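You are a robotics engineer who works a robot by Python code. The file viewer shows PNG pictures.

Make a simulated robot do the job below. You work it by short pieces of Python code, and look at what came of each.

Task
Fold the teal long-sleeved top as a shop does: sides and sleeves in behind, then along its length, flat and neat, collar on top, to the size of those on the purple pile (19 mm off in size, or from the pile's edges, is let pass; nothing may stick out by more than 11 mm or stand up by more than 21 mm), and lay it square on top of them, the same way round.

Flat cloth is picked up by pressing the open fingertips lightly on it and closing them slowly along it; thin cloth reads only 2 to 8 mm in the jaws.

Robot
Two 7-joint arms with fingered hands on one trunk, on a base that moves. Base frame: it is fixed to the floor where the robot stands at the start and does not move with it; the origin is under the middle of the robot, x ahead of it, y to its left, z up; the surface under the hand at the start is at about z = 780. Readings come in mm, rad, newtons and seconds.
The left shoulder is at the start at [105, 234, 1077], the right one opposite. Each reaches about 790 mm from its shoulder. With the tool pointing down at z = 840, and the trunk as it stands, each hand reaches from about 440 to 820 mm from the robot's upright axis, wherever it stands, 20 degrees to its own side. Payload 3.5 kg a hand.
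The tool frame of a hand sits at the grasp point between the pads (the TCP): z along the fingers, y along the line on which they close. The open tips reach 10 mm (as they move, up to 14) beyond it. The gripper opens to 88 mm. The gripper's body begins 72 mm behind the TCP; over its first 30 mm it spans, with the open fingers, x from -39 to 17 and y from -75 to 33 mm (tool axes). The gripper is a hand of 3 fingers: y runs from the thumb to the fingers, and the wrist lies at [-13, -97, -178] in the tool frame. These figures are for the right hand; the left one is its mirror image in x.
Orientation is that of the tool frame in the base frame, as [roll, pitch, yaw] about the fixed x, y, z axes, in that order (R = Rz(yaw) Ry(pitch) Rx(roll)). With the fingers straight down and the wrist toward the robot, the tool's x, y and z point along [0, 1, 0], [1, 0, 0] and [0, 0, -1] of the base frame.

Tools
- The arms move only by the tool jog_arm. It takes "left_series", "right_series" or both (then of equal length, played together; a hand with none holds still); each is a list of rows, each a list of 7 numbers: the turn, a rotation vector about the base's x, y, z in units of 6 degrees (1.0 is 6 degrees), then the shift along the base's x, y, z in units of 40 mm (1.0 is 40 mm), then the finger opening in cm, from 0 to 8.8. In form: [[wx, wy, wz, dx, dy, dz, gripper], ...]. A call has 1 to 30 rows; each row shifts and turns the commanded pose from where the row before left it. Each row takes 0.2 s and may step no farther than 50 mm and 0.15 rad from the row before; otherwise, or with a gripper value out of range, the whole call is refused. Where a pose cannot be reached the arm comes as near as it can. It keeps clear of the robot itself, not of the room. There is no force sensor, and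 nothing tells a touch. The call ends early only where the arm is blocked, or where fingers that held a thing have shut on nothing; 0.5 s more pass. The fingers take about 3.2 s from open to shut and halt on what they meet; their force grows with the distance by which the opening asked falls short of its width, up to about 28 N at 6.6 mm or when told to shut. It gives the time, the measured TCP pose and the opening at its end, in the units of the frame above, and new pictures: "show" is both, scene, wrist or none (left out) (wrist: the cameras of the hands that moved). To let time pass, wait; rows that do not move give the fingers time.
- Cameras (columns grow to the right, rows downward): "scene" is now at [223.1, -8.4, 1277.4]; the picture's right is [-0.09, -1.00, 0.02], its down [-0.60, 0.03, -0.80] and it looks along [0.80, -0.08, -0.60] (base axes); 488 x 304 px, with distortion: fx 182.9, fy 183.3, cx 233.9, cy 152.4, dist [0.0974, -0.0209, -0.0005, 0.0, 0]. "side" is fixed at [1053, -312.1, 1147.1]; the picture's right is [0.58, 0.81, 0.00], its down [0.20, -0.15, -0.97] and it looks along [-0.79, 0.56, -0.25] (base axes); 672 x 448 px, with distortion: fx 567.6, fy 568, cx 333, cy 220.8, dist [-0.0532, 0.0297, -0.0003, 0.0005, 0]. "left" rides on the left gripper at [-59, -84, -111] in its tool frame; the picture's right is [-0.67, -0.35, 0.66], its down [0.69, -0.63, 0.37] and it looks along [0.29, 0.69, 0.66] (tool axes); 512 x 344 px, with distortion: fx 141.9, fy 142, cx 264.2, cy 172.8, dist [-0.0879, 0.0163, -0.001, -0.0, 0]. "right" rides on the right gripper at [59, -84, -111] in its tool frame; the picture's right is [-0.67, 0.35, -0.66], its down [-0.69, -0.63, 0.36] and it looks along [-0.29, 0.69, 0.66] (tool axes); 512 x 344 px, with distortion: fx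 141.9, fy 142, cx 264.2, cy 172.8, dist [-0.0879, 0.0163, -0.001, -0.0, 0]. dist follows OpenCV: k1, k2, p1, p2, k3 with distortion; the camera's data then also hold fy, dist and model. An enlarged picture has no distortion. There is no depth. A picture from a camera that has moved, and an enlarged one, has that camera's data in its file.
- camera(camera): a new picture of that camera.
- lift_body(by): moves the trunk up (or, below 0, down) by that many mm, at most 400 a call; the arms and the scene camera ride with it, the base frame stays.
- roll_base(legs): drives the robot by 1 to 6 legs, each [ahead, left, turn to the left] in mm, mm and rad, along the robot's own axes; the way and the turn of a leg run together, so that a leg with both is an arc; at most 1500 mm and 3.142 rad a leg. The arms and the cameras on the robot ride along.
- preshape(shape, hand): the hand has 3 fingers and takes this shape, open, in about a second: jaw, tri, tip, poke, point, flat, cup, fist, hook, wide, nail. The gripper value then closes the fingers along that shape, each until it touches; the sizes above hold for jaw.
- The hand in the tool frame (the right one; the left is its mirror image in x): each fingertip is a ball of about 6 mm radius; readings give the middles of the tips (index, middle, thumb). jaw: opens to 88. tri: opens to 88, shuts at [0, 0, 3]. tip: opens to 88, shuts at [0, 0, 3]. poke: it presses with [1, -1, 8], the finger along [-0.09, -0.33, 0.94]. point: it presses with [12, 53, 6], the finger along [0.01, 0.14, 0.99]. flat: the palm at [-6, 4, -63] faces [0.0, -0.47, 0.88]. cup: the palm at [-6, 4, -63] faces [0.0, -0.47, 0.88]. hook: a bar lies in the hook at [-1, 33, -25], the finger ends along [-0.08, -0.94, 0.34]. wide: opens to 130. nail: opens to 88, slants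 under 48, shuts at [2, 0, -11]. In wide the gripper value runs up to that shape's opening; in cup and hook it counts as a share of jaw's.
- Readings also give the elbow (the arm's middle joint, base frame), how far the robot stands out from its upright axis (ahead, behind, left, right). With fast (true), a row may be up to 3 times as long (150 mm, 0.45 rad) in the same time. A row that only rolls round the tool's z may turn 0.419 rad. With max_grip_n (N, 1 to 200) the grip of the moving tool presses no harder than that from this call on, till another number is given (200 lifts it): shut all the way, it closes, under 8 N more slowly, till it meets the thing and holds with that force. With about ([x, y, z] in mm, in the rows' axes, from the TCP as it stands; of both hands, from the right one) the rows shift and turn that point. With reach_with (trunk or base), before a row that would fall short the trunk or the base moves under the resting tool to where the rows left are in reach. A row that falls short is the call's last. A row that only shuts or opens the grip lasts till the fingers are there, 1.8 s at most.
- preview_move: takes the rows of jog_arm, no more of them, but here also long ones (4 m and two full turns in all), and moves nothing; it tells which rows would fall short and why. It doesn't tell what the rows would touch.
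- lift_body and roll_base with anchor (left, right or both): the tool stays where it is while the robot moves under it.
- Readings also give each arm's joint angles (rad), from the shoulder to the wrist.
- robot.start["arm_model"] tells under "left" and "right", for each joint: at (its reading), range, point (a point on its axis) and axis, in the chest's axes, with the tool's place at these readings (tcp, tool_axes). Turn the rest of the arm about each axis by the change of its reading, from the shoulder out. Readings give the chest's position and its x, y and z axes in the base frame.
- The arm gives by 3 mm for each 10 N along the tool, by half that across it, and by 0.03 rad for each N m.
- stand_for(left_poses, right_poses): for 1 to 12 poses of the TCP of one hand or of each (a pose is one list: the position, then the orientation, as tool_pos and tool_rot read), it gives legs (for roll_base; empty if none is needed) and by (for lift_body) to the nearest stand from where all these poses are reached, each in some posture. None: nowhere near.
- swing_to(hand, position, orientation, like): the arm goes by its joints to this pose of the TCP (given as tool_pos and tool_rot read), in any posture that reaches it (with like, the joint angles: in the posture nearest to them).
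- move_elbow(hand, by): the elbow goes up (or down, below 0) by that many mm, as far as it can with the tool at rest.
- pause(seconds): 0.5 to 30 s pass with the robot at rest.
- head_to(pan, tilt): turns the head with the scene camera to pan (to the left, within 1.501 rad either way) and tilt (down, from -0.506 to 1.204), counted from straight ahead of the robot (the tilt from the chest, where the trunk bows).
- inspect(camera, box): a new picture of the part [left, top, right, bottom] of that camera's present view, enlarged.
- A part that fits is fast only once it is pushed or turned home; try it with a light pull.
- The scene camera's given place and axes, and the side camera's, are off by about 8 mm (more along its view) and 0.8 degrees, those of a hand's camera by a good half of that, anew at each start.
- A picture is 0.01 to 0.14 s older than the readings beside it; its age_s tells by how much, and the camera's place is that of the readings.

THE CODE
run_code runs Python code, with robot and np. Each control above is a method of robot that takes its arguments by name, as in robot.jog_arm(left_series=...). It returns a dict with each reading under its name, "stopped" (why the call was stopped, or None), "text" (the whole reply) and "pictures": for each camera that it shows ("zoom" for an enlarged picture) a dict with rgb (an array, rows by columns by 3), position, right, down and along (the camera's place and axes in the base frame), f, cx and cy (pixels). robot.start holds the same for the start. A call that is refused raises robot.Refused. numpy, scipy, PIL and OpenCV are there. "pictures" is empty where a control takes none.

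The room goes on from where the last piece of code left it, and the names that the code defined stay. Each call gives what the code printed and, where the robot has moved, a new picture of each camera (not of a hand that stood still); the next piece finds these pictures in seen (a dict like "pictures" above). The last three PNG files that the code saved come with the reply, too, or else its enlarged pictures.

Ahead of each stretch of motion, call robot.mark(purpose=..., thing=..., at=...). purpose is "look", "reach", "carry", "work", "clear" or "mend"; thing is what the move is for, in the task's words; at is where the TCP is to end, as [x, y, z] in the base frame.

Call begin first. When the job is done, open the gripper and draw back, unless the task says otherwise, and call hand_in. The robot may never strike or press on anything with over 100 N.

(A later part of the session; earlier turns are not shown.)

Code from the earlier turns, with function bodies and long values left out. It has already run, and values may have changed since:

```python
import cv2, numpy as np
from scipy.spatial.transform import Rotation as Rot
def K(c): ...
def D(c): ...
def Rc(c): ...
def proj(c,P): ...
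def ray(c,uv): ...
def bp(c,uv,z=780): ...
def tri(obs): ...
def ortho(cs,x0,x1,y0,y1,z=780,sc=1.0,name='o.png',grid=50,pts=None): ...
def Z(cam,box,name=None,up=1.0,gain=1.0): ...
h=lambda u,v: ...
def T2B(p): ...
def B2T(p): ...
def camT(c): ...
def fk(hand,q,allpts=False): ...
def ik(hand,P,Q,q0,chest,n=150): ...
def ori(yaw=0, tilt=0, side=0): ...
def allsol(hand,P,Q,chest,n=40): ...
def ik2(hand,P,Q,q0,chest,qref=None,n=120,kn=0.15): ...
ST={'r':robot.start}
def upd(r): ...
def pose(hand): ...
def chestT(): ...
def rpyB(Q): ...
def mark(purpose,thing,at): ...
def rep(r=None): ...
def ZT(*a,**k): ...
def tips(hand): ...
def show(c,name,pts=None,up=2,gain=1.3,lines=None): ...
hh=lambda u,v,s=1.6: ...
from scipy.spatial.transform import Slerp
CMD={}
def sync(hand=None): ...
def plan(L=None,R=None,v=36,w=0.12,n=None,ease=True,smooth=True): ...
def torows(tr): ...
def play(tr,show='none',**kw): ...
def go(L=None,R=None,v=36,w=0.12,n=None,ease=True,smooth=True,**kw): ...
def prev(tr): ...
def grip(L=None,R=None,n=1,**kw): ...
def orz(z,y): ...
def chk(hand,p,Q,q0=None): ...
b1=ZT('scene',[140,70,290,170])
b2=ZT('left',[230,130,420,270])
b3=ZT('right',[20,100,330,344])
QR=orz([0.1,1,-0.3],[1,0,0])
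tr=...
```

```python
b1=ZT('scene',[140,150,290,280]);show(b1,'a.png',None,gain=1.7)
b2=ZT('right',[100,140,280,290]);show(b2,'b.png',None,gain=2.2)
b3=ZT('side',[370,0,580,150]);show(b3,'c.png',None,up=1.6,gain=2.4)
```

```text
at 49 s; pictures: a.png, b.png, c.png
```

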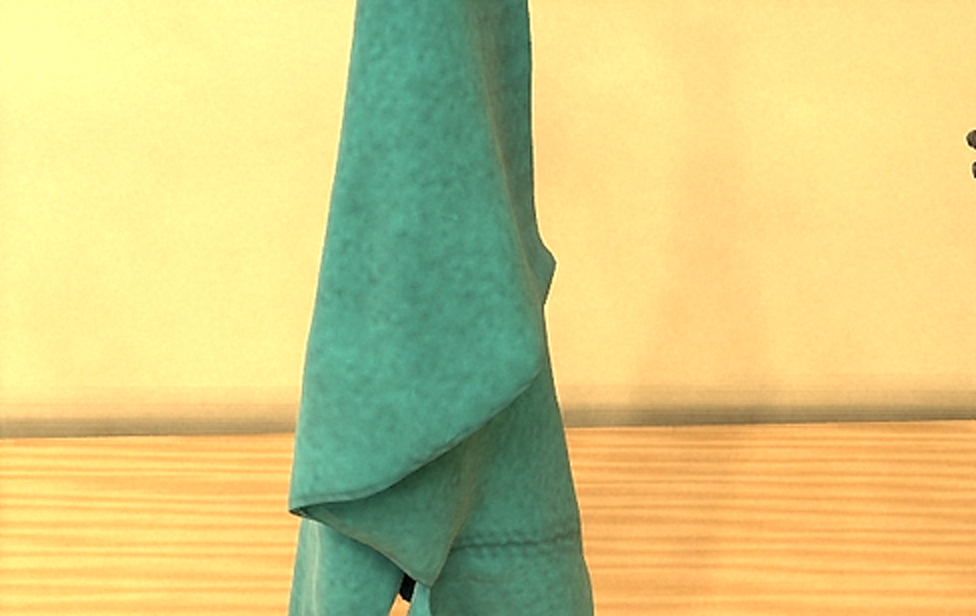

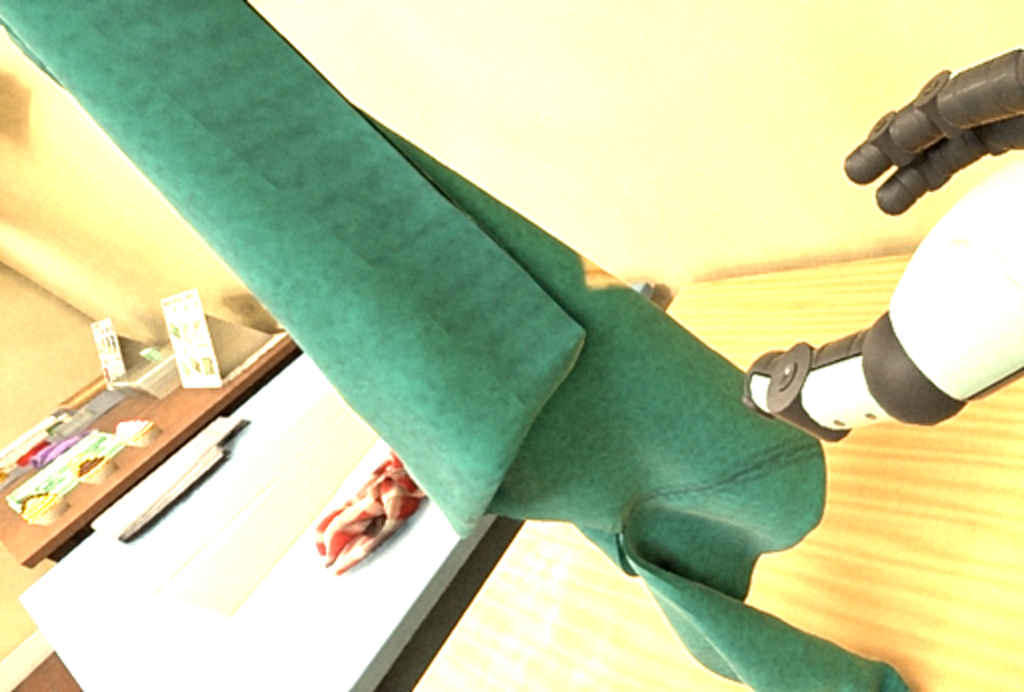

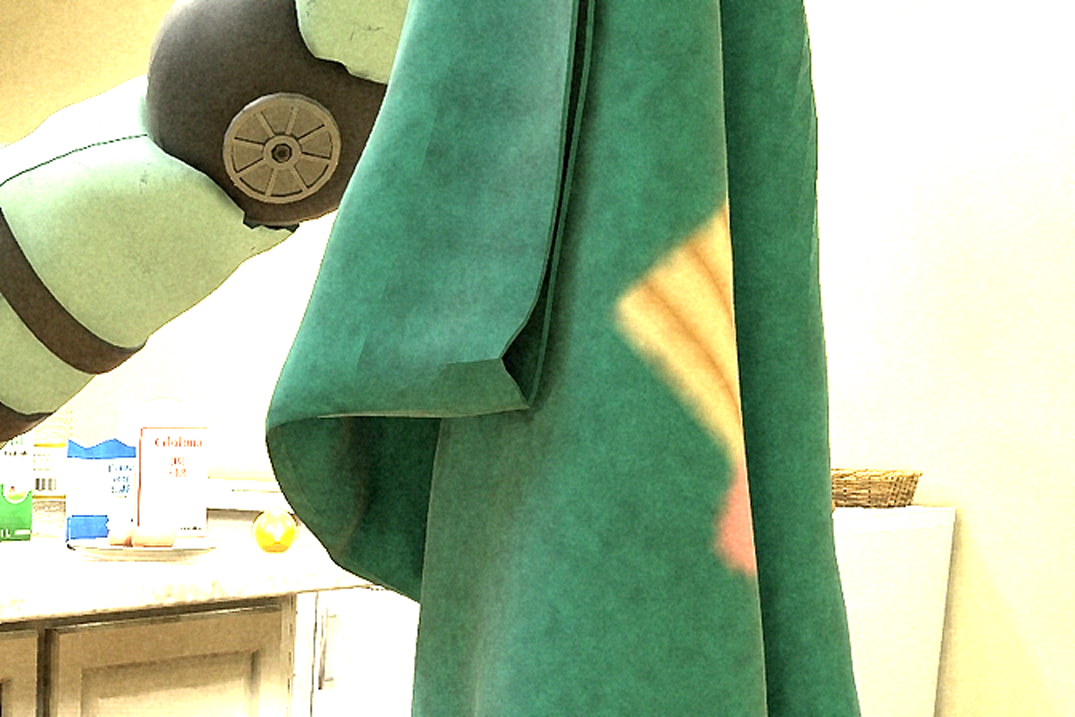

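```python
print('corner',tri([(b2,h(583,340)),(b3,hh(527,407))]))
print('bump',tri([(b1,h(555,262)),(b2,h(583,330)),(b3,hh(503,358))]))
print('bend near',tri([(b1,h(292,510)),(b2,h(464,538))]))
print('bend near',tri([(b1,h(292,510)),(b3,hh(335,560))]))
print('bend',tri([(b1,h(500,410)),(b3,hh(268,425))]))
print('print corner',tri([(b2,h(587,287)),(b3,hh(620,310))]))
print('armpit',tri([(b1,h(430,585)),(b2,h(625,530))]))
print('hem',tri([(b2,h(470,217)),(b3,hh(560,150))]))
```

```text
corner (array([ 681.36,   -1.5 , 1139.31]), [1.9673717268746294, 1.9673717268748343])
bump (array([ 679.79,  -18.44, 1147.61]), [6.235545234404412, 4.994935315536532, 3.28742669966106])
bend near (array([ 603.27,   79.18, 1082.76]), [3.0263441694327686, 3.0263441694328104])
bend near (array([ 584.69,   73.57, 1095.9 ]), [1.7948997726439337, 1.7948997726437081])
bend (array([ 606.19,    2.69, 1126.32]), [8.133963021618147, 8.133963021618186])
print corner (array([ 701.44,   -3.27, 1157.94]), [1.098099798950635, 1.0980997989511438])
armpit (array([ 635.3 ,   33.08, 1023.63]), [5.82541445728205, 5.825414457282137])
hem (array([ 685.79,    5.93, 1205.96]), [17.537061331743, 17.537061331743207])
at 49 s; pictures: none, as the robot has not moved
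```

```python
QR=orz([0.72,0.08,0.69],[-0.1,1,0])
q=chk('right',[610,-30,1085],QR);chk('right',[656,-10,1156],QR,q)
tr=plan(R=[([610,-110,1110],Slerp([0,1],Rot.from_matrix([CMD['right'][1],QR]))(0.65).as_matrix(),4.4),([605,-28,1085],QR,3.4)],v=26,w=0.13)
prev(tr)
```

```text
right [ 610  -30 1085] ep 0 er 0.00 m 0.47 [ 0.75  0.46 -0.48  2.05  2.36  0.08  2.52] [ 330. -340.  832.]
right [ 656  -10 1156] ep 0 er 0.00 m 0.41 [ 1.06  0.53 -0.53  1.9   2.45  0.2   2.56] [ 399. -334.  901.]
24 rows: every row is in reach
right fingertips at the last pose, as now bent (base frame): [[592.0, 129.0, 1083.0], [583.0, 126.0, 1094.0], [610.0, 63.0, 1087.0]]
at 49 s; pictures: scene, side
```

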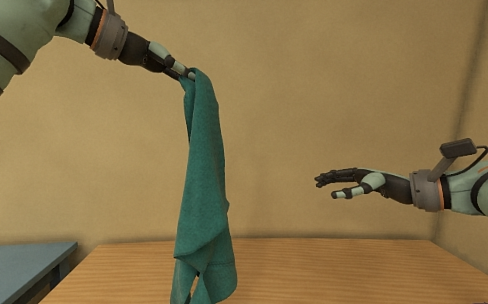

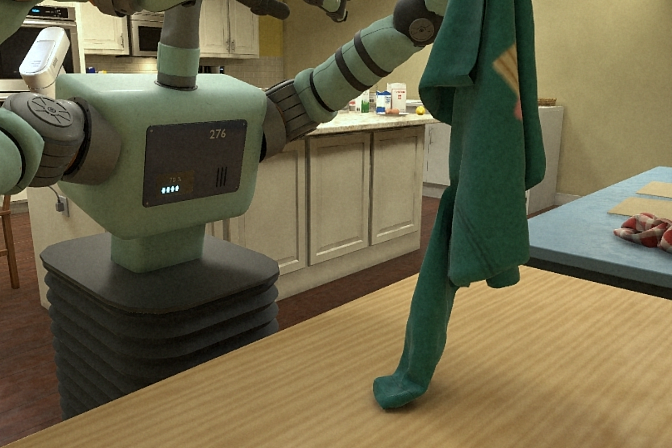

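```python
def sim(tr,hand,every=3,pr=True):
    q=np.array(ST['r'][hand+'_joint angles']);P,Qs,G=tr[hand];out=[]
    for i in range(1,len(P)):
        q,ep,er,m,el=ik2(hand,P[i],Qs[i],q,chestT(),None,n=18,kn=0.05)
        out.append((q,ep,er,m,el))
        if pr and (i%every==0 or i==len(P)-1): print(i,P[i].round(),'ep%.0f m%.2f'%(ep,m),q.round(2),el.round())
    return out
for zt,yt in (([0.8,0.1,0.58],[-0.1,1,0]),([0.75,0.3,0.58],[-0.35,1,0]),([0.8,0.1,0.58],[-0.0,1,-0.4])):
    QR=orz(zt,yt);print(zt,yt)
    tr=plan(R=[([615,-110,1120],Slerp([0,1],Rot.from_matrix([CMD['right'][1],QR]))(0.65).as_matrix(),4.4),([610,-28,1095],QR,3.4),([656,-10,1156],QR)],v=26,w=0.13)
    sim(tr,'right',4)
```

```text
[0.8, 0.1, 0.58] [-0.1, 1, 0]
4 [ 640. -194. 1179.] ep0 m0.75 [ 1.08  1.15 -0.13  1.73  2.11 -1.08  1.76] [ 346. -479. 1019.]
8 [ 629. -170. 1156.] ep0 m0.65 [ 0.96  1.08 -0.14  1.8   2.21 -0.93  2.02] [ 339. -475.  984.]
12 [ 620. -141. 1136.] ep0 m0.61 [ 0.87  0.99 -0.19  1.9   2.24 -0.71  2.27] [ 333. -464.  948.]
16 [ 615. -110. 1120.] ep0 m0.50 [ 0.82  0.92 -0.31  2.    2.22 -0.4   2.5 ] [ 331. -450.  922.]
20 [ 612.  -68. 1104.] ep0 m0.38 [ 0.87  0.86 -0.53  2.08  2.25  0.03  2.62] [ 345. -431.  914.]
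24 [ 610.  -29. 1095.] ep0 m0.38 [ 0.92  0.7  -0.64  2.13  2.39  0.39  2.61] [ 364. -386.  891.]
28 [ 656.  -10. 1156.] ep0 m0.32 [ 1.18  0.7  -0.68  1.97  2.54  0.42  2.62] [ 413. -367.  949.]
[0.75, 0.3, 0.58] [-0.35, 1, 0]
4 [ 640. -194. 1179.] ep0 m0.71 [ 1.12  1.17 -0.16  1.71  2.15 -1.14  1.78] [ 349. -479. 1029.]
8 [ 629. -170. 1156.] ep0 m0.54 [ 1.04  1.12 -0.19  1.74  2.32 -1.07  2.05] [ 346. -476. 1004.]
12 [ 620. -141. 1137.] ep0 m0.44 [ 0.95  1.04 -0.23  1.8   2.42 -0.93  2.3 ] [ 345. -466.  971.]
16 [ 615. -110. 1120.] ep0 m0.39 [ 0.89  0.93 -0.28  1.88  2.47 -0.73  2.53] [ 343. -448.  936.]
20 [ 612.  -68. 1104.] ep0 m0.30 [ 0.86  0.82 -0.4   1.96  2.49 -0.41  2.71] [ 347. -425.  908.]
24 [ 610.  -29. 1095.] ep0 m0.22 [ 0.88  0.7  -0.52  2.03  2.59 -0.06  2.78] [ 356. -393.  887.]
28 [ 656.  -10. 1156.] ep0 m0.17 [ 1.14  0.71 -0.58  1.86  2.68 -0.03  2.83] [ 406. -374.  944.]
[0.8, 0.1, 0.58] [-0.0, 1, -0.4]
4 [ 639. -192. 1178.] ep0 m0.72 [ 1.04  1.16 -0.12  1.79  2.02 -1.01  1.82] [ 340. -483. 1014.]
8 [ 627. -165. 1153.] ep0 m0.59 [ 0.91  1.11 -0.15  1.92  1.96 -0.77  2.18] [ 328. -483.  982.]
12 [ 619. -133. 1132.] ep0 m0.32 [ 0.85  1.09 -0.28  2.05  1.71 -0.44  2.68] [ 322. -480.  964.]
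16 [ 614.  -96. 1114.] ep6 m0.00 [ 0.77  0.02  0.22  2.15  1.41 -1.34  3.  ] [ 323. -231.  810.]
20 [ 611.  -48. 1098.] ep30 m0.00 [ 0.78 -0.4   0.33  2.21  1.16 -1.53  3.  ] [ 288. -111.  825.]
24 [ 632.  -16. 1124.] ep115 m0.00 [ 1.06 -0.4   0.52  2.2   0.9  -1.63  3.  ] [340. -98. 871.]
26 [ 656.  -10. 1156.] ep358 m0.00 [ 1.83 -0.4   1.14  2.51  0.46 -1.87  3.  ] [ 400.  -53. 1036.]
at 49 s; pictures: none, as the robot has not moved
```

```python
QR=orz([0.8,0.1,0.58],[-0.1,1,0])
mark('reach','teal top (second hem corner)',[656,-10,1156])
tr=plan(R=[([615,-110,1120],Slerp([0,1],Rot.from_matrix([CMD['right'][1],QR]))(0.65).as_matrix(),4.4),([612,-32,1092],QR,3.4)],v=26,w=0.14)
play(tr);rep()
b1=ZT('scene',[160,170,280,280]);show(b1,'a.png',tips('right'),gain=1.7)
b2=ZT('right',[150,90,350,270]);show(b2,'b.png',tips('right'),gain=2.2)
b3=ZT('side',[350,30,520,160]);show(b3,'c.png',tips('right'),up=1.6,gain=2.4)
```

```text
right at [ 611.9  -31.7 1092. ] err [-0.1  0.3  0. ] 0.004 w 35.1 t 55.3
t 55.3 stopped None
left [ 679.6   50.5 1401.5] y [ 1. -0. -0.] z [-0.   -0.89 -0.45] w 0.0 q [ 2.22  0.75 -0.56  0.76  2.04 -1.61  1.56] el [ 413.  280. 1247.]
right [ 611.9  -31.7 1092. ] y [-0.12  0.99 -0.01] z [0.81 0.1  0.58] w 35.1 q [ 0.92  0.73 -0.66  2.14  2.33  0.41  2.7 ] el [ 361. -392.  898.]
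at 55 s; pictures: scene, right, side, a.png, b.png, c.png
```

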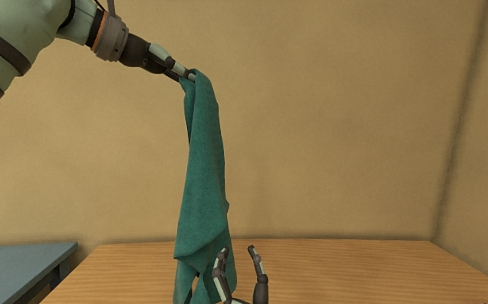

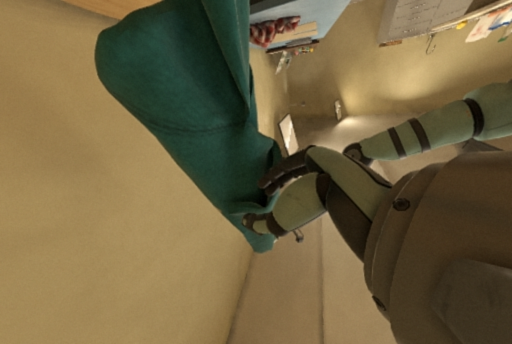

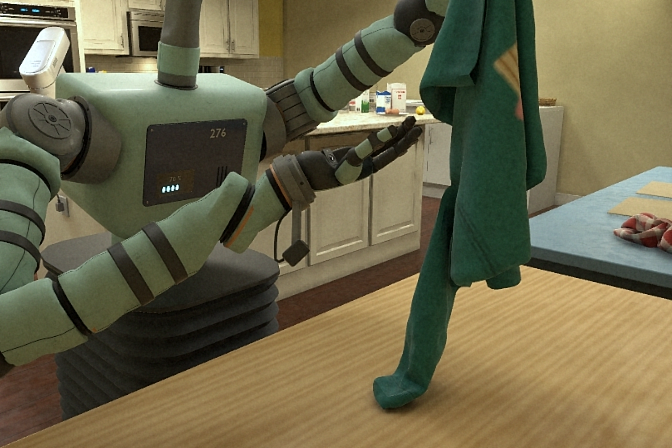

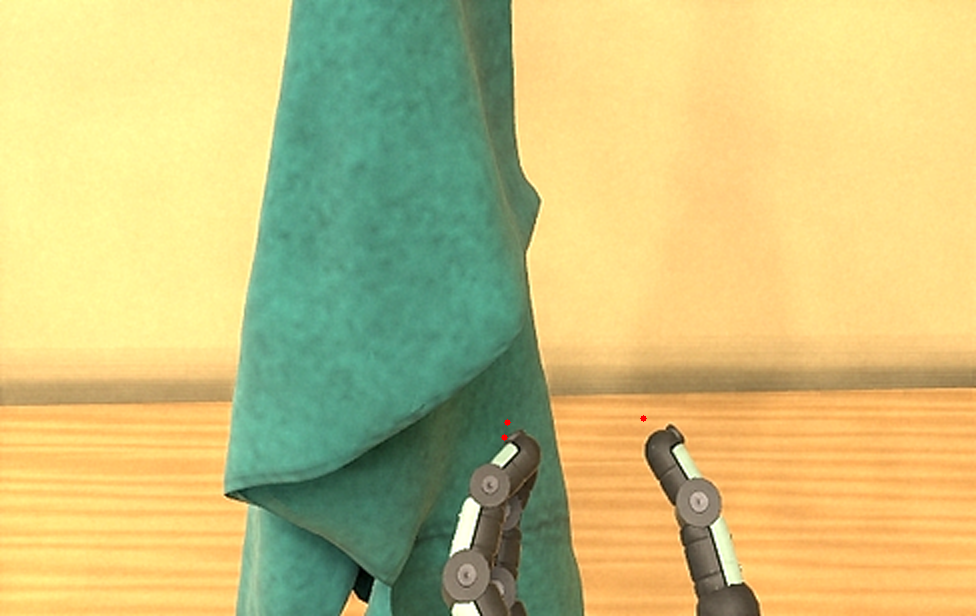

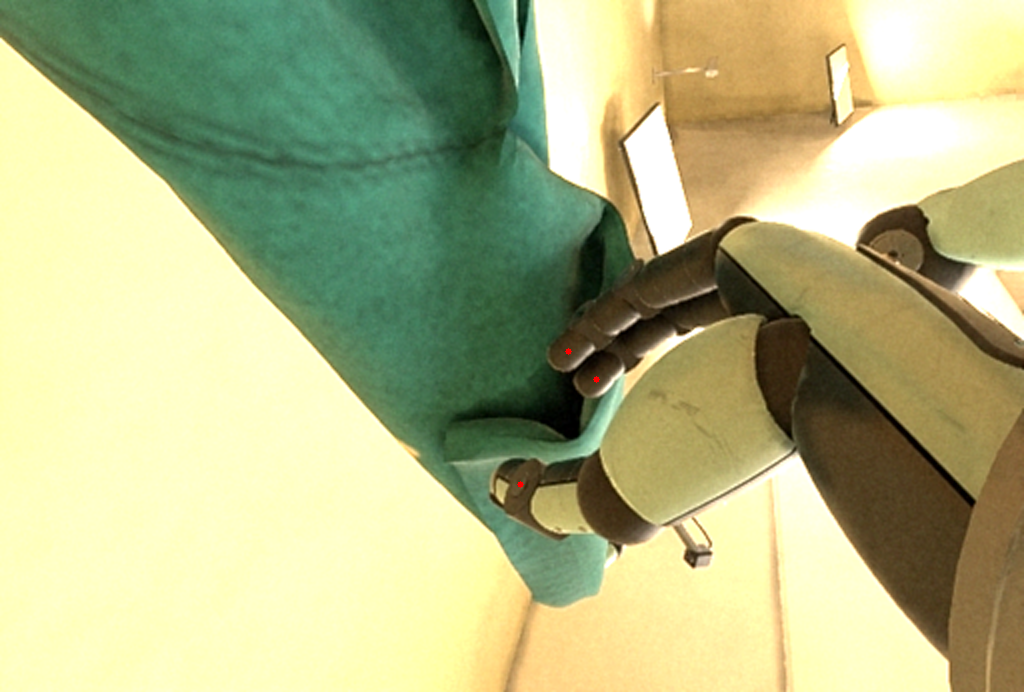

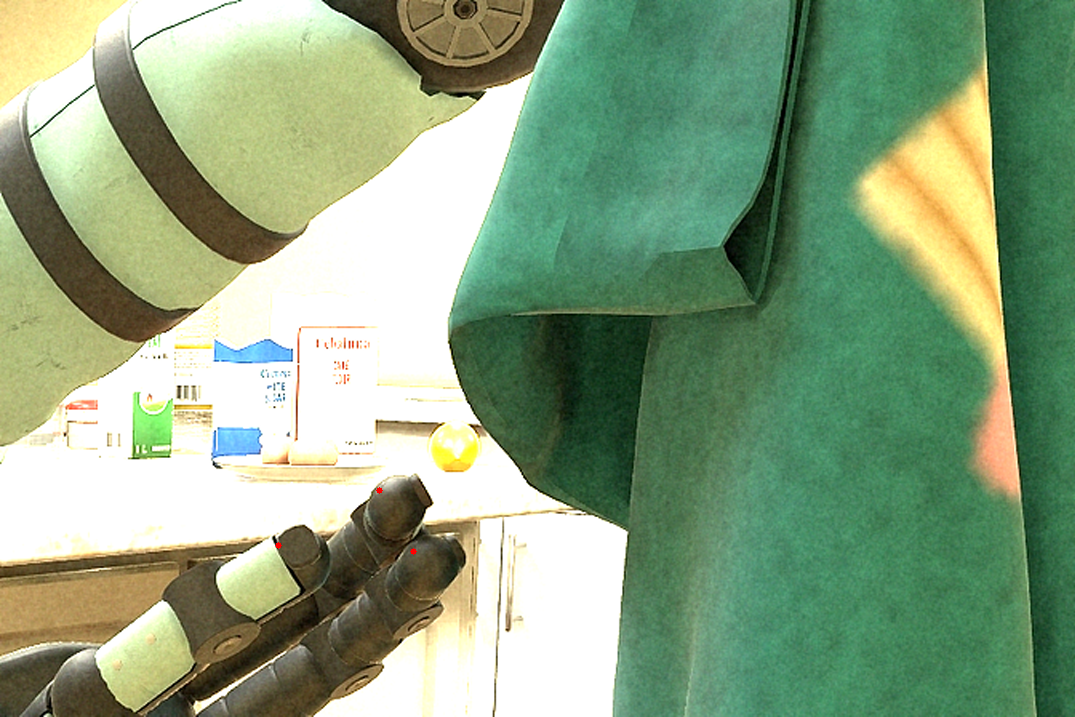

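```python
def curve(pts,n=100):
    pts=np.array(pts,float);d=np.r_[0,np.cumsum(np.linalg.norm(np.diff(pts,axis=0),axis=1))];t=np.linspace(0,d[-1],n)
    return np.c_[np.interp(t,d,pts[:,0]),np.interp(t,d,pts[:,1])]
cs=curve([(755,303),(650,314),(540,313),(470,320),(448,335),(460,390),(530,483)])-[18,15]
for uv in [(450,425),(480,419),(520,420),(550,430),(568,438),(582,425),(590,400)]:
    res=[tri([(b2,h(*uv)),(b3,hh(*s_))]) for s_ in cs]
    i=int(np.argmin([x[1][0] for x in res]));print(uv,cs[i].round(),res[i][0].round(1),round(res[i][1][0],1))
print('corner',tri([(b2,h(448,428)),(b3,hh(755-18,303-15))]))
print('bump',tri([(b2,h(450,462)),(b3,hh(724-18,246-15)),(b1,h(540-15,202-28))]))
print('armpit',tri([(b2,h(505,130)),(b1,h(390-15,585-28))]))
print('bend',tri([(b2,h(608,203)),(b1,h(226-15,494-28))]))
print('print',tri([(b2,h(418,455)),(b3,hh(858-18,185-15))]))
print(tips('right'))
c2=ZT('right',[210,150,300,230]);show(c2,'b.png',None,gain=2.6)
```

```text
(450, 425) [718. 290.] [ 676.2   -5.3 1139.7] 0.0
(480, 419) [506. 460.] [ 645.1  -24.1 1109. ] 0.1
(520, 420) [477. 421.] [ 634.   -17.8 1115.5] 0.0
(550, 430) [507. 299.] [ 630.9   -4.4 1137.6] 0.0
(568, 438) [459. 304.] [ 622.3   -8.  1136.7] 0.0
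(582, 425) [434. 340.] [ 615.9   -6.5 1129.8] 0.0
(590, 400) [442. 374.] [ 613.3    0.3 1123.1] 0.1
corner (array([ 678.78,   -4.84, 1141.05]), [1.2818529607778009, 1.2818529607779479])
bump (array([ 677.76,  -15.02, 1152.18]), [1.57878453257457, 2.2997888309178536, 1.7658560070734959])
armpit (array([ 635.64,   36.45, 1029.79]), [2.496006267034914, 2.496006267034869])
bend (array([ 616.03,   86.69, 1082.54]), [2.6830216400850535, 2.6830216400850126])
print (array([ 699.49,   -7.74, 1160.71]), [0.6812683536826976, 0.6812683536824348])
[[ 614.11   -8.51 1089.29]
 [ 606.1    -9.54 1100.73]
 [ 616.23  -55.34 1093.72]]
at 55 s; pictures: b.png
```

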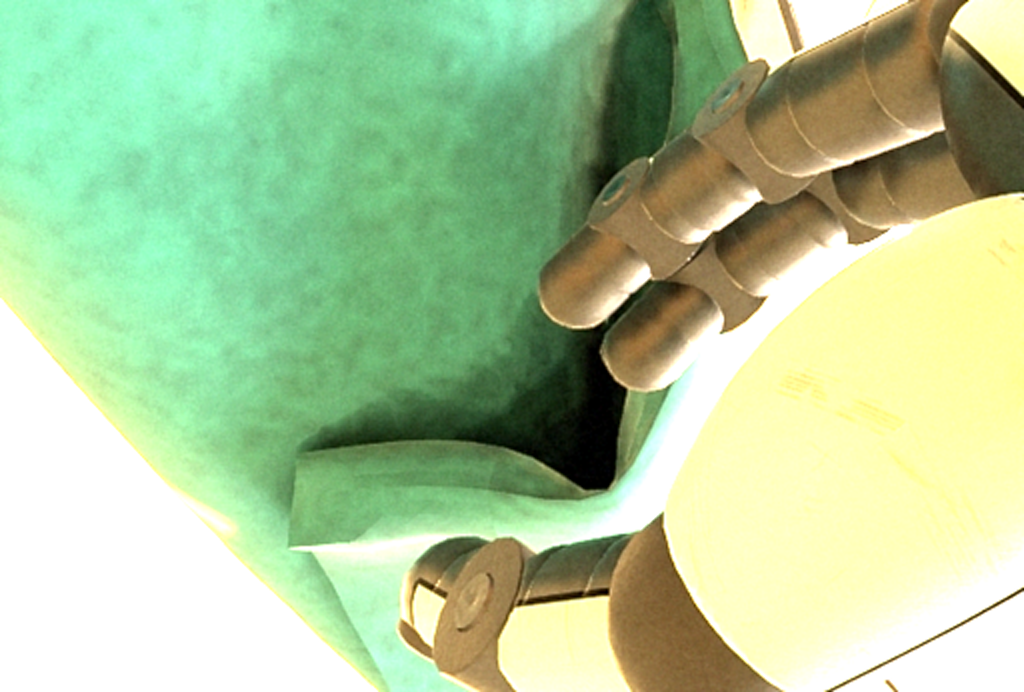

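```python
go(R=[([637,-12,1118],None,3.4),([659,-12,1154],None,3.4)],v=[14,10])
b1=ZT('scene',[180,170,270,260]);show(b1,'a.png',None,gain=1.7)
b2=ZT('right',[180,120,330,260]);show(b2,'b.png',None,gain=2.2)
b3=ZT('side',[380,30,520,130]);show(b3,'c.png',None,up=1.6,gain=2.4)
```

```text
right at [ 658.7  -11.5 1153.8] err [-0.3  0.5 -0.2] 0.004 w 35.1 t 57.6
at 59 s; pictures: scene, right, side, a.png, b.png, c.png
```

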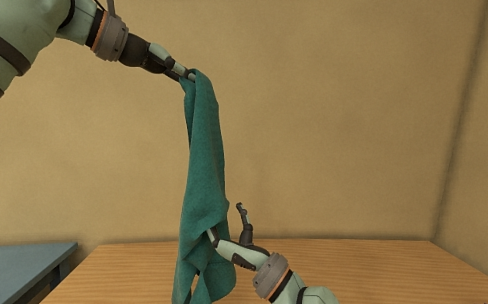

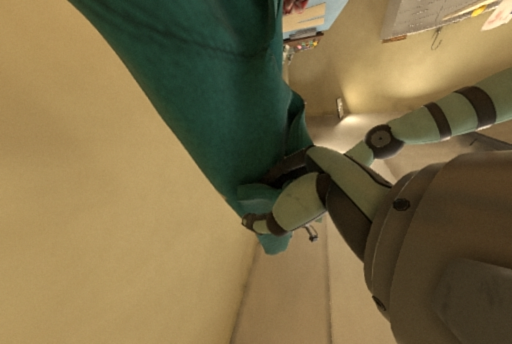

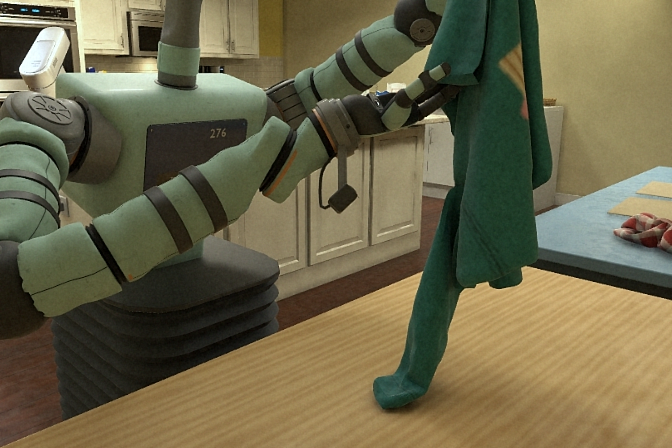

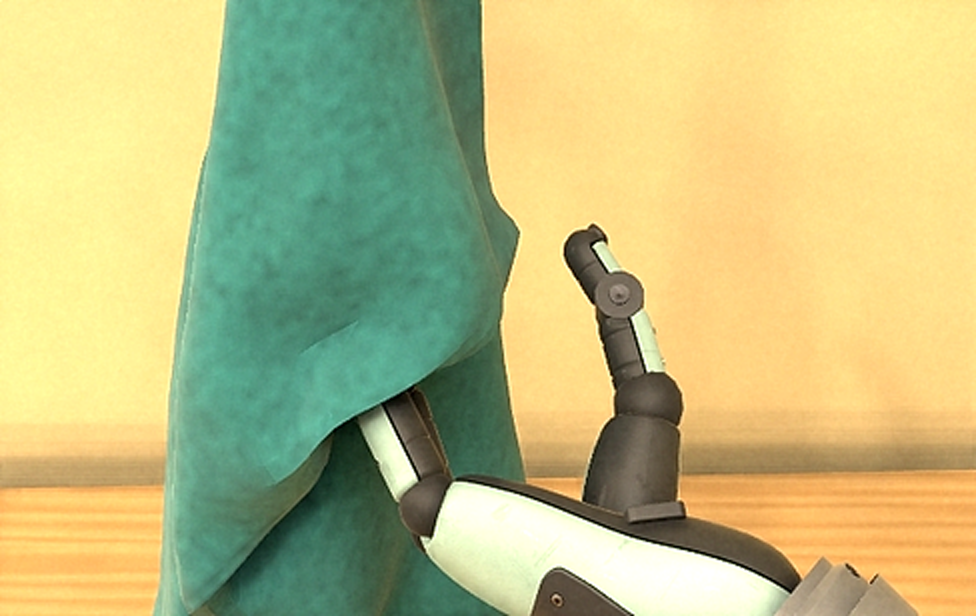

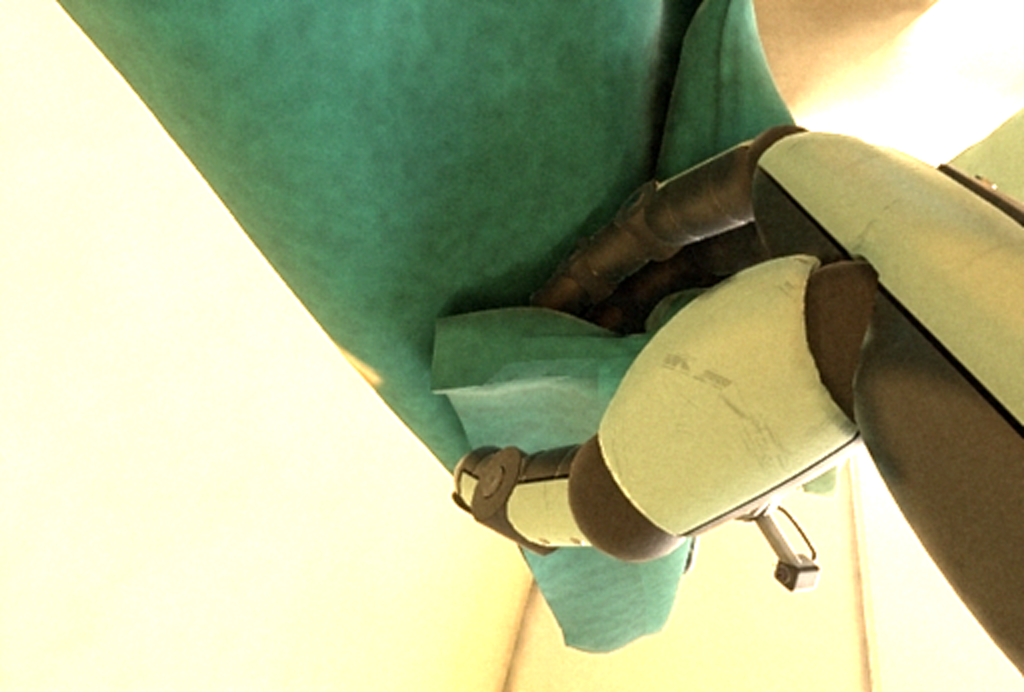

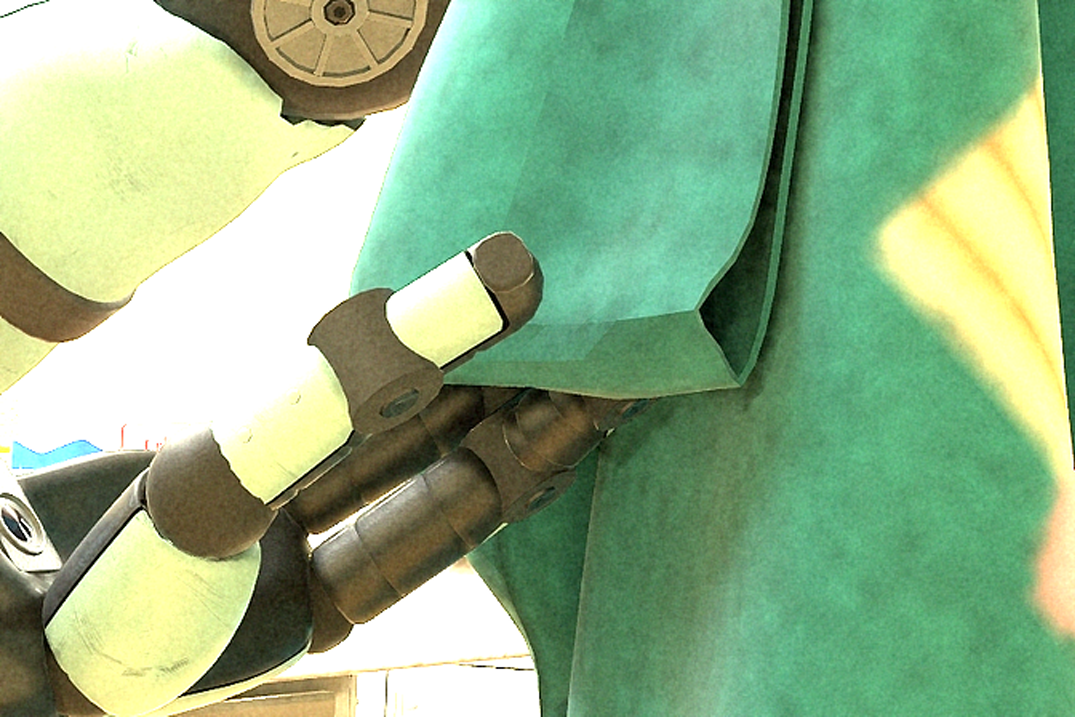

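```python
go(R=[([661,-11,1158],None,1.8)],n=2,ease=False)
grip(R=0)
b3=ZT('side',[380,30,520,130]);show(b3,'c.png',None,up=1.6,gain=2.4)
QR1=orz([0.25,0.9,0.3],[1,-0.2,0])
QLs=orz([0,-1,-0.5],[1,0,0])
mark('work','teal top',[600,-150,1400])
tr=plan(L=[([665,55,1400],None),([620,75,1400],None),([600,90,1400],None)],
        R=[([645,-60,1200],Slerp([0,1],Rot.from_matrix([CMD['right'][1],QR1]))(0.3).as_matrix()),([615,-130,1310],Slerp([0,1],Rot.from_matrix([CMD['right'][1],QR1]))(0.7).as_matrix()),([600,-160,1400],QR1)],v=22,w=0.12)
print(np.linalg.norm(tr['left'][0]-tr['right'][0],axis=1).round())
sim(tr,'right',4);prev(tr)
```

```text
right at [ 661.   -10.4 1157.7] err [-0.   0.6 -0.3] 0.004 w 22.7 t 59.8
grip {'right_series': 0.0} None t 61.5
[250. 250. 248. 245. 242. 239. 236. 233. 230. 227. 224. 222. 221. 220. 220. 221. 223. 225. 228. 231. 235. 239. 244. 248. 250.]
4 [ 654.  -34. 1174.] ep0 m0.39 [ 1.29  0.91 -0.8   2.    2.48  0.43  2.53] [ 409. -408. 1005.]
8 [ 644.  -64. 1204.] ep0 m0.39 [ 1.47  1.16 -0.98  2.05  2.47  0.45  2.32] [ 388. -446. 1078.]
12 [ 630.  -97. 1250.] ep0 m0.33 [ 1.76  1.39 -1.22  2.09  2.53  0.42  2.09] [ 347. -471. 1152.]
16 [ 616. -127. 1304.] ep0 m0.22 [ 2.19  1.54 -1.58  2.06  2.64  0.31  1.78] [ 299. -480. 1208.]
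20 [ 606. -148. 1356.] ep0 m0.15 [ 2.73  1.56 -2.07  1.97  2.71  0.22  1.47] [ 258. -472. 1254.]
24 [ 600. -160. 1400.] ep26 m0.00 [ 2.97  1.51 -2.29  1.88  2.86  0.15  1.1 ] [ 241. -462. 1277.]
24 rows: every row is in reach
left fingertips at the last pose, as now bent (base frame): [[573.0, 203.0, 1405.0], [569.0, 210.0, 1392.0], [561.0, 204.0, 1401.0]]
right fingertips at the last pose, as now bent (base frame): [[622.0, -34.0, 1406.0], [619.0, -28.0, 1391.0], [613.0, -31.0, 1401.0]]
at 62 s; pictures: scene, right, side, c.png
```

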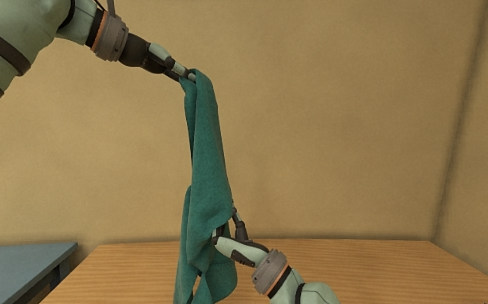

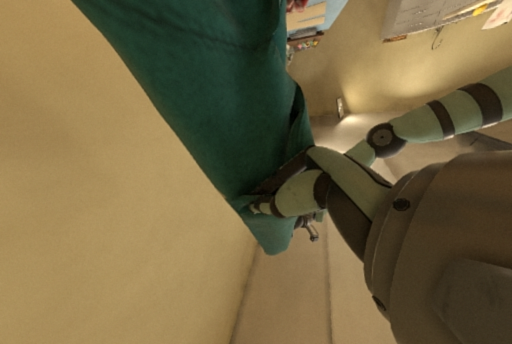

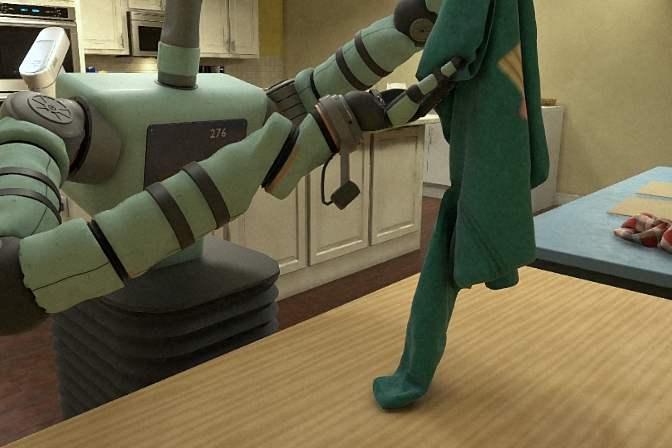

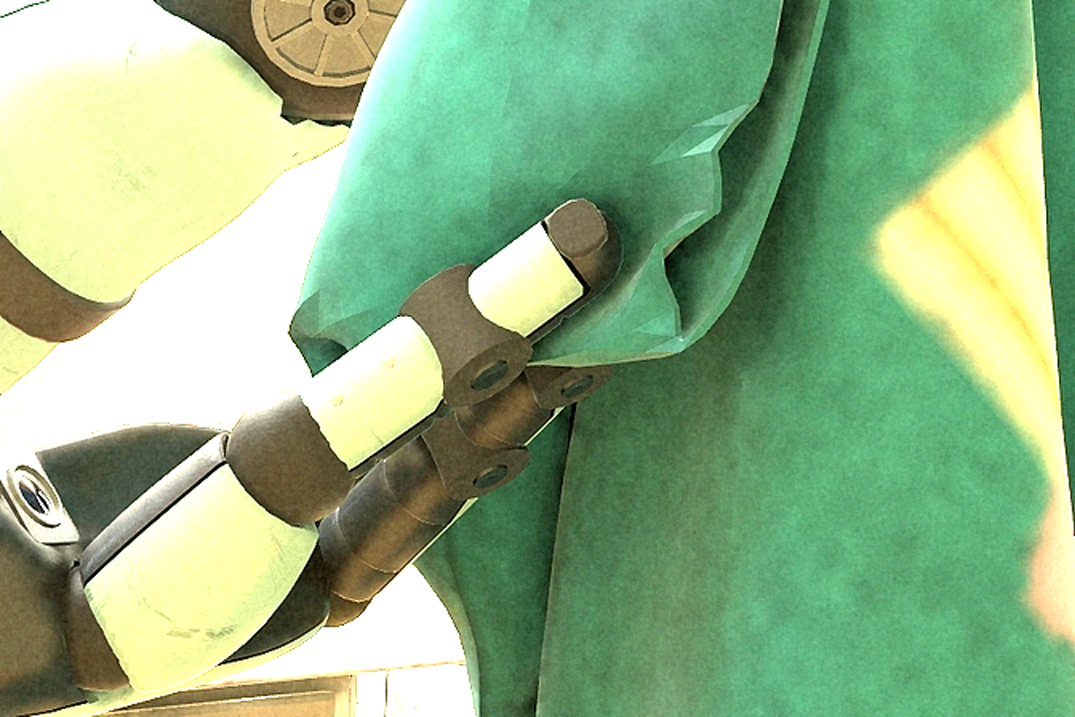

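```python
def sl(A,B,t): return Slerp([0,1],Rot.from_matrix([A,B]))(t).as_matrix()
Qa=CMD['right'][1]
for QR1 in (orz([0.1,1,-0.2],[1,0,0]),orz([0.25,1,0.0],[1,0,0])):
    tr=plan(L=[([665,55,1398],None),([635,65,1395],None),([600,90,1390],None)],
        R=[([645,-55,1178],sl(Qa,QR1,0.45)),([625,-115,1245],sl(Qa,QR1,0.9)),([600,-162,1390],QR1)],v=24,w=0.14)
    print(np.linalg.norm(tr['left'][0]-tr['right'][0],axis=1).round())
    sim(tr,'right',3)
prev(tr)
```

```text
[250. 251. 251. 251. 251. 250. 250. 249. 248. 247. 247. 246. 245. 244. 243. 241. 240. 238. 237. 235. 234. 232. 231. 231. 234. 240. 247. 252.]
3 [ 658.  -20. 1159.] ep0 m0.39 [ 1.2   0.8  -0.71  1.93  2.43  0.26  2.61] [ 408. -389.  969.]
6 [ 653.  -33. 1165.] ep0 m0.49 [ 1.22  0.91 -0.72  1.9   2.34  0.07  2.51] [ 400. -413.  991.]
9 [ 647.  -49. 1174.] ep0 m0.59 [ 1.25  1.02 -0.71  1.88  2.24 -0.11  2.41] [ 391. -434. 1016.]
12 [ 642.  -65. 1185.] ep0 m0.65 [ 1.3   1.12 -0.69  1.86  2.15 -0.28  2.29] [ 381. -451. 1043.]
15 [ 636.  -84. 1203.] ep0 m0.66 [ 1.37  1.21 -0.67  1.85  2.06 -0.44  2.17] [ 369. -465. 1072.]
18 [ 629. -104. 1228.] ep0 m0.67 [ 1.46  1.3  -0.65  1.84  1.99 -0.61  2.03] [ 357. -473. 1102.]
21 [ 621. -124. 1264.] ep0 m0.70 [ 1.55  1.35 -0.62  1.81  1.99 -0.76  1.92] [ 348. -477. 1127.]
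24 [ 610. -146. 1330.] ep0 m0.77 [ 1.72  1.36 -0.6   1.68  2.1  -0.97  1.86] [ 348. -469. 1157.]
27 [ 600. -162. 1390.] ep0 m0.69 [ 1.9   1.31 -0.6   1.5   2.17 -1.18  1.82] [ 353. -452. 1188.]
[250. 251. 251. 251. 251. 250. 250. 249. 248. 247. 247. 246. 245. 243. 242. 240. 238. 237. 235. 234. 233. 231. 231. 234. 240. 247. 252.]
3 [ 657.  -20. 1160.] ep0 m0.41 [ 1.23  0.83 -0.76  1.95  2.45  0.34  2.58] [ 410. -393.  981.]
6 [ 652.  -35. 1166.] ep0 m0.47 [ 1.33  1.   -0.88  1.96  2.39  0.28  2.44] [ 402. -424. 1026.]
9 [ 647.  -51. 1175.] ep0 m0.53 [ 1.48  1.17 -1.04  1.98  2.34  0.24  2.28] [ 386. -448. 1080.]
12 [ 641.  -68. 1188.] ep0 m0.51 [ 1.72  1.33 -1.28  2.    2.32  0.22  2.07] [ 363. -462. 1137.]
15 [ 634.  -89. 1208.] ep0 m0.50 [ 2.06  1.44 -1.62  2.02  2.36  0.21  1.8 ] [ 331. -467. 1192.]
18 [ 627. -110. 1237.] ep0 m0.41 [ 2.51  1.48 -2.04  2.02  2.45  0.19  1.47] [ 293. -463. 1243.]
21 [ 618. -131. 1282.] ep0 m0.15 [ 2.81  1.5  -2.26  1.97  2.52  0.08  1.37] [ 260. -462. 1267.]
24 [ 605. -153. 1356.] ep6 m0.00 [ 2.97  1.51 -2.26  1.82  2.39 -0.19  1.59] [ 240. -462. 1278.]
26 [ 600. -162. 1390.] ep0 m0.07 [ 2.89  1.53 -2.06  1.74  2.3  -0.36  1.71] [ 244. -465. 1273.]
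26 rows: every row is in reach
left fingertips at the last pose, as now bent (base frame): [[573.0, 203.0, 1395.0], [569.0, 210.0, 1382.0], [561.0, 203.0, 1391.0]]
right fingertips at the last pose, as now bent (base frame): [[622.0, -34.0, 1396.0], [619.0, -33.0, 1380.0], [613.0, -33.0, 1390.0]]
at 62 s; pictures: scene, side
```

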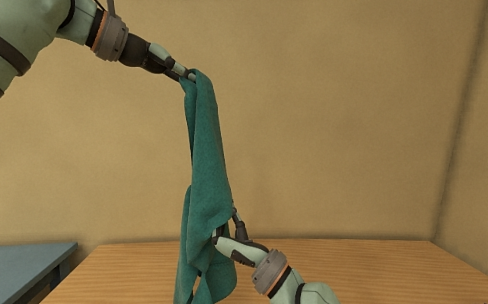

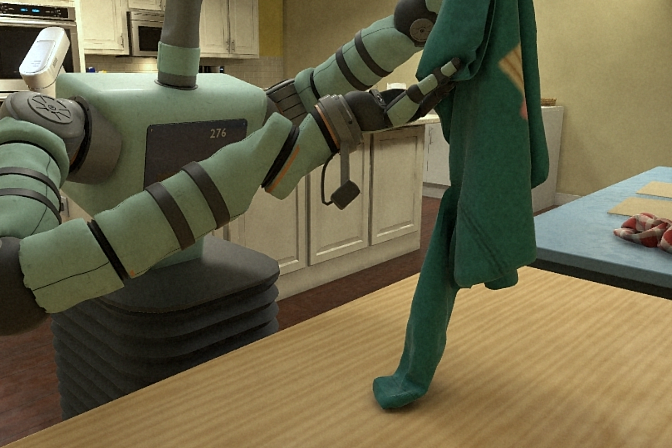

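```python
QR1=orz([0.1,1,-0.2],[1,0,0])
mark('work','teal top',[600,-162,1390])
tr=plan(L=[([665,55,1398],None),([635,65,1395],None),([600,90,1390],None)],
        R=[([645,-55,1178],sl(Qa,QR1,0.45)),([625,-115,1245],sl(Qa,QR1,0.9)),([600,-162,1390],QR1)],v=24,w=0.14)
play(tr);rep()
b1=ZT('scene',[130,30,350,160]);show(b1,'a.png',None,gain=1.7)
```

```text
left at [ 598.8   89.6 1391.1] err [-1.2 -0.4  1.1] 0.005 w 0.0 t 68.0
right at [ 599.7 -162.4 1389.6] err [-0.3 -0.4 -0.4] 0.011 w 0.0 t 68.0
t 68.0 stopped None
left [ 598.8   89.6 1391.1] y [ 1. -0. -0.] z [-0.   -0.89 -0.45] w 0.0 q [ 2.07  1.02 -0.52  1.28  2.17 -1.66  1.86] el [ 397.  365. 1217.]
right [ 599.7 -162.4 1389.6] y [ 1.   -0.09  0.01] z [ 0.09  0.98 -0.19] w 0.0 q [ 1.9   1.31 -0.59  1.51  2.17 -1.2   1.84] el [ 351. -451. 1189.]
at 68 s; pictures: scene, right, left, side, a.png
```

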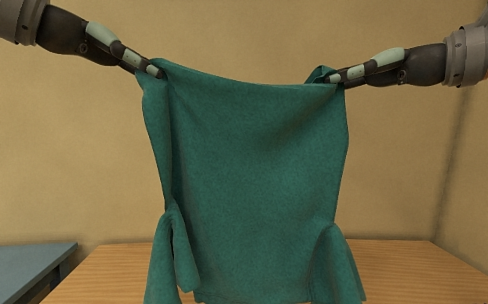

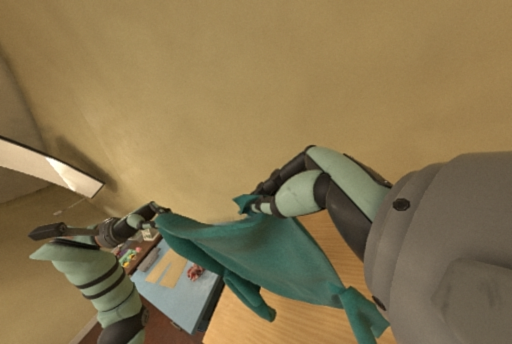

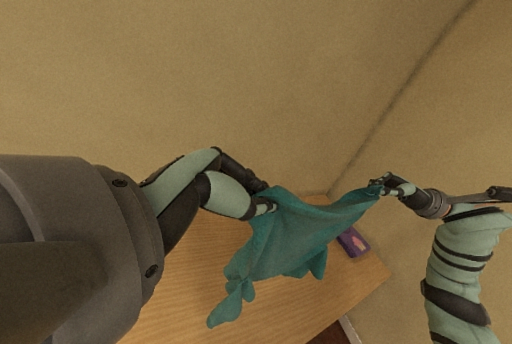

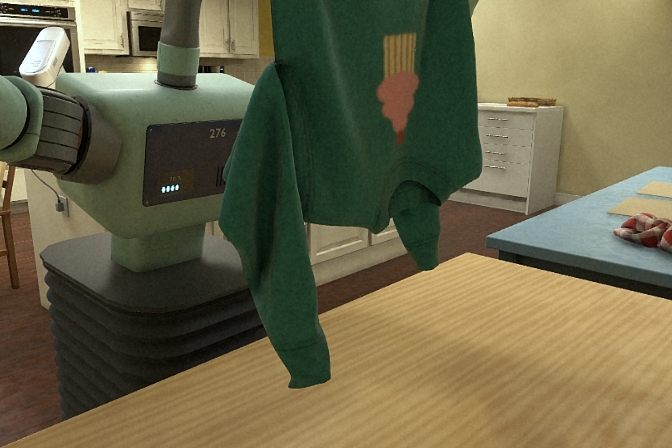

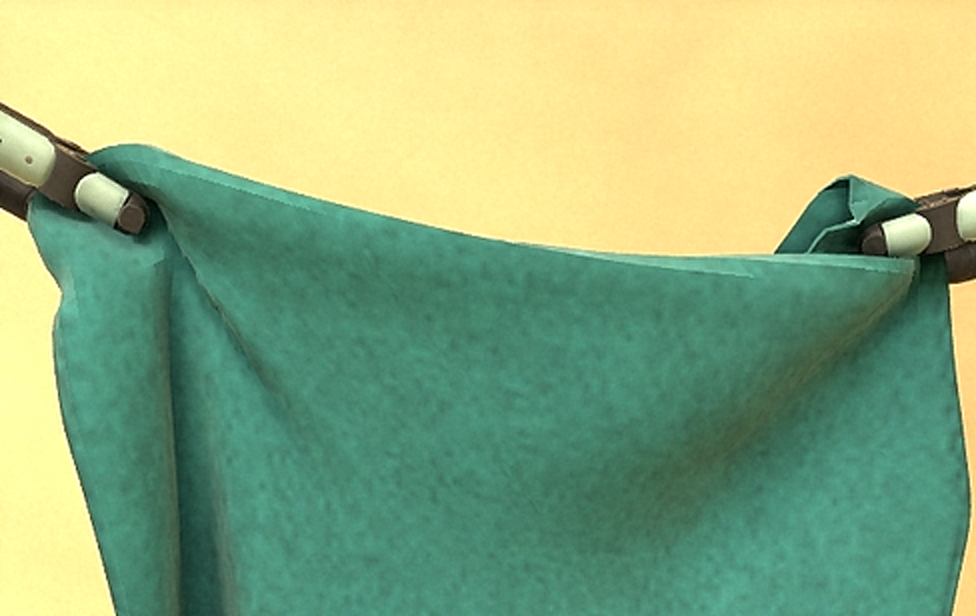

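```python
b2=ZT('left',[190,160,420,335]);show(b2,'b.png',None,gain=1.8)
b3=ZT('right',[130,170,400,344]);show(b3,'c.png',None,gain=1.8)
mark('look','teal top',pose('right')[0])
r=upd(robot.head_to(pan=0.0,tilt=0.55))
c=camT(r['pictures']['scene']);show(c,'a.png',None,gain=1.5)
```

```text
at 74 s; pictures: scene, side, b.png, c.png, a.png
```

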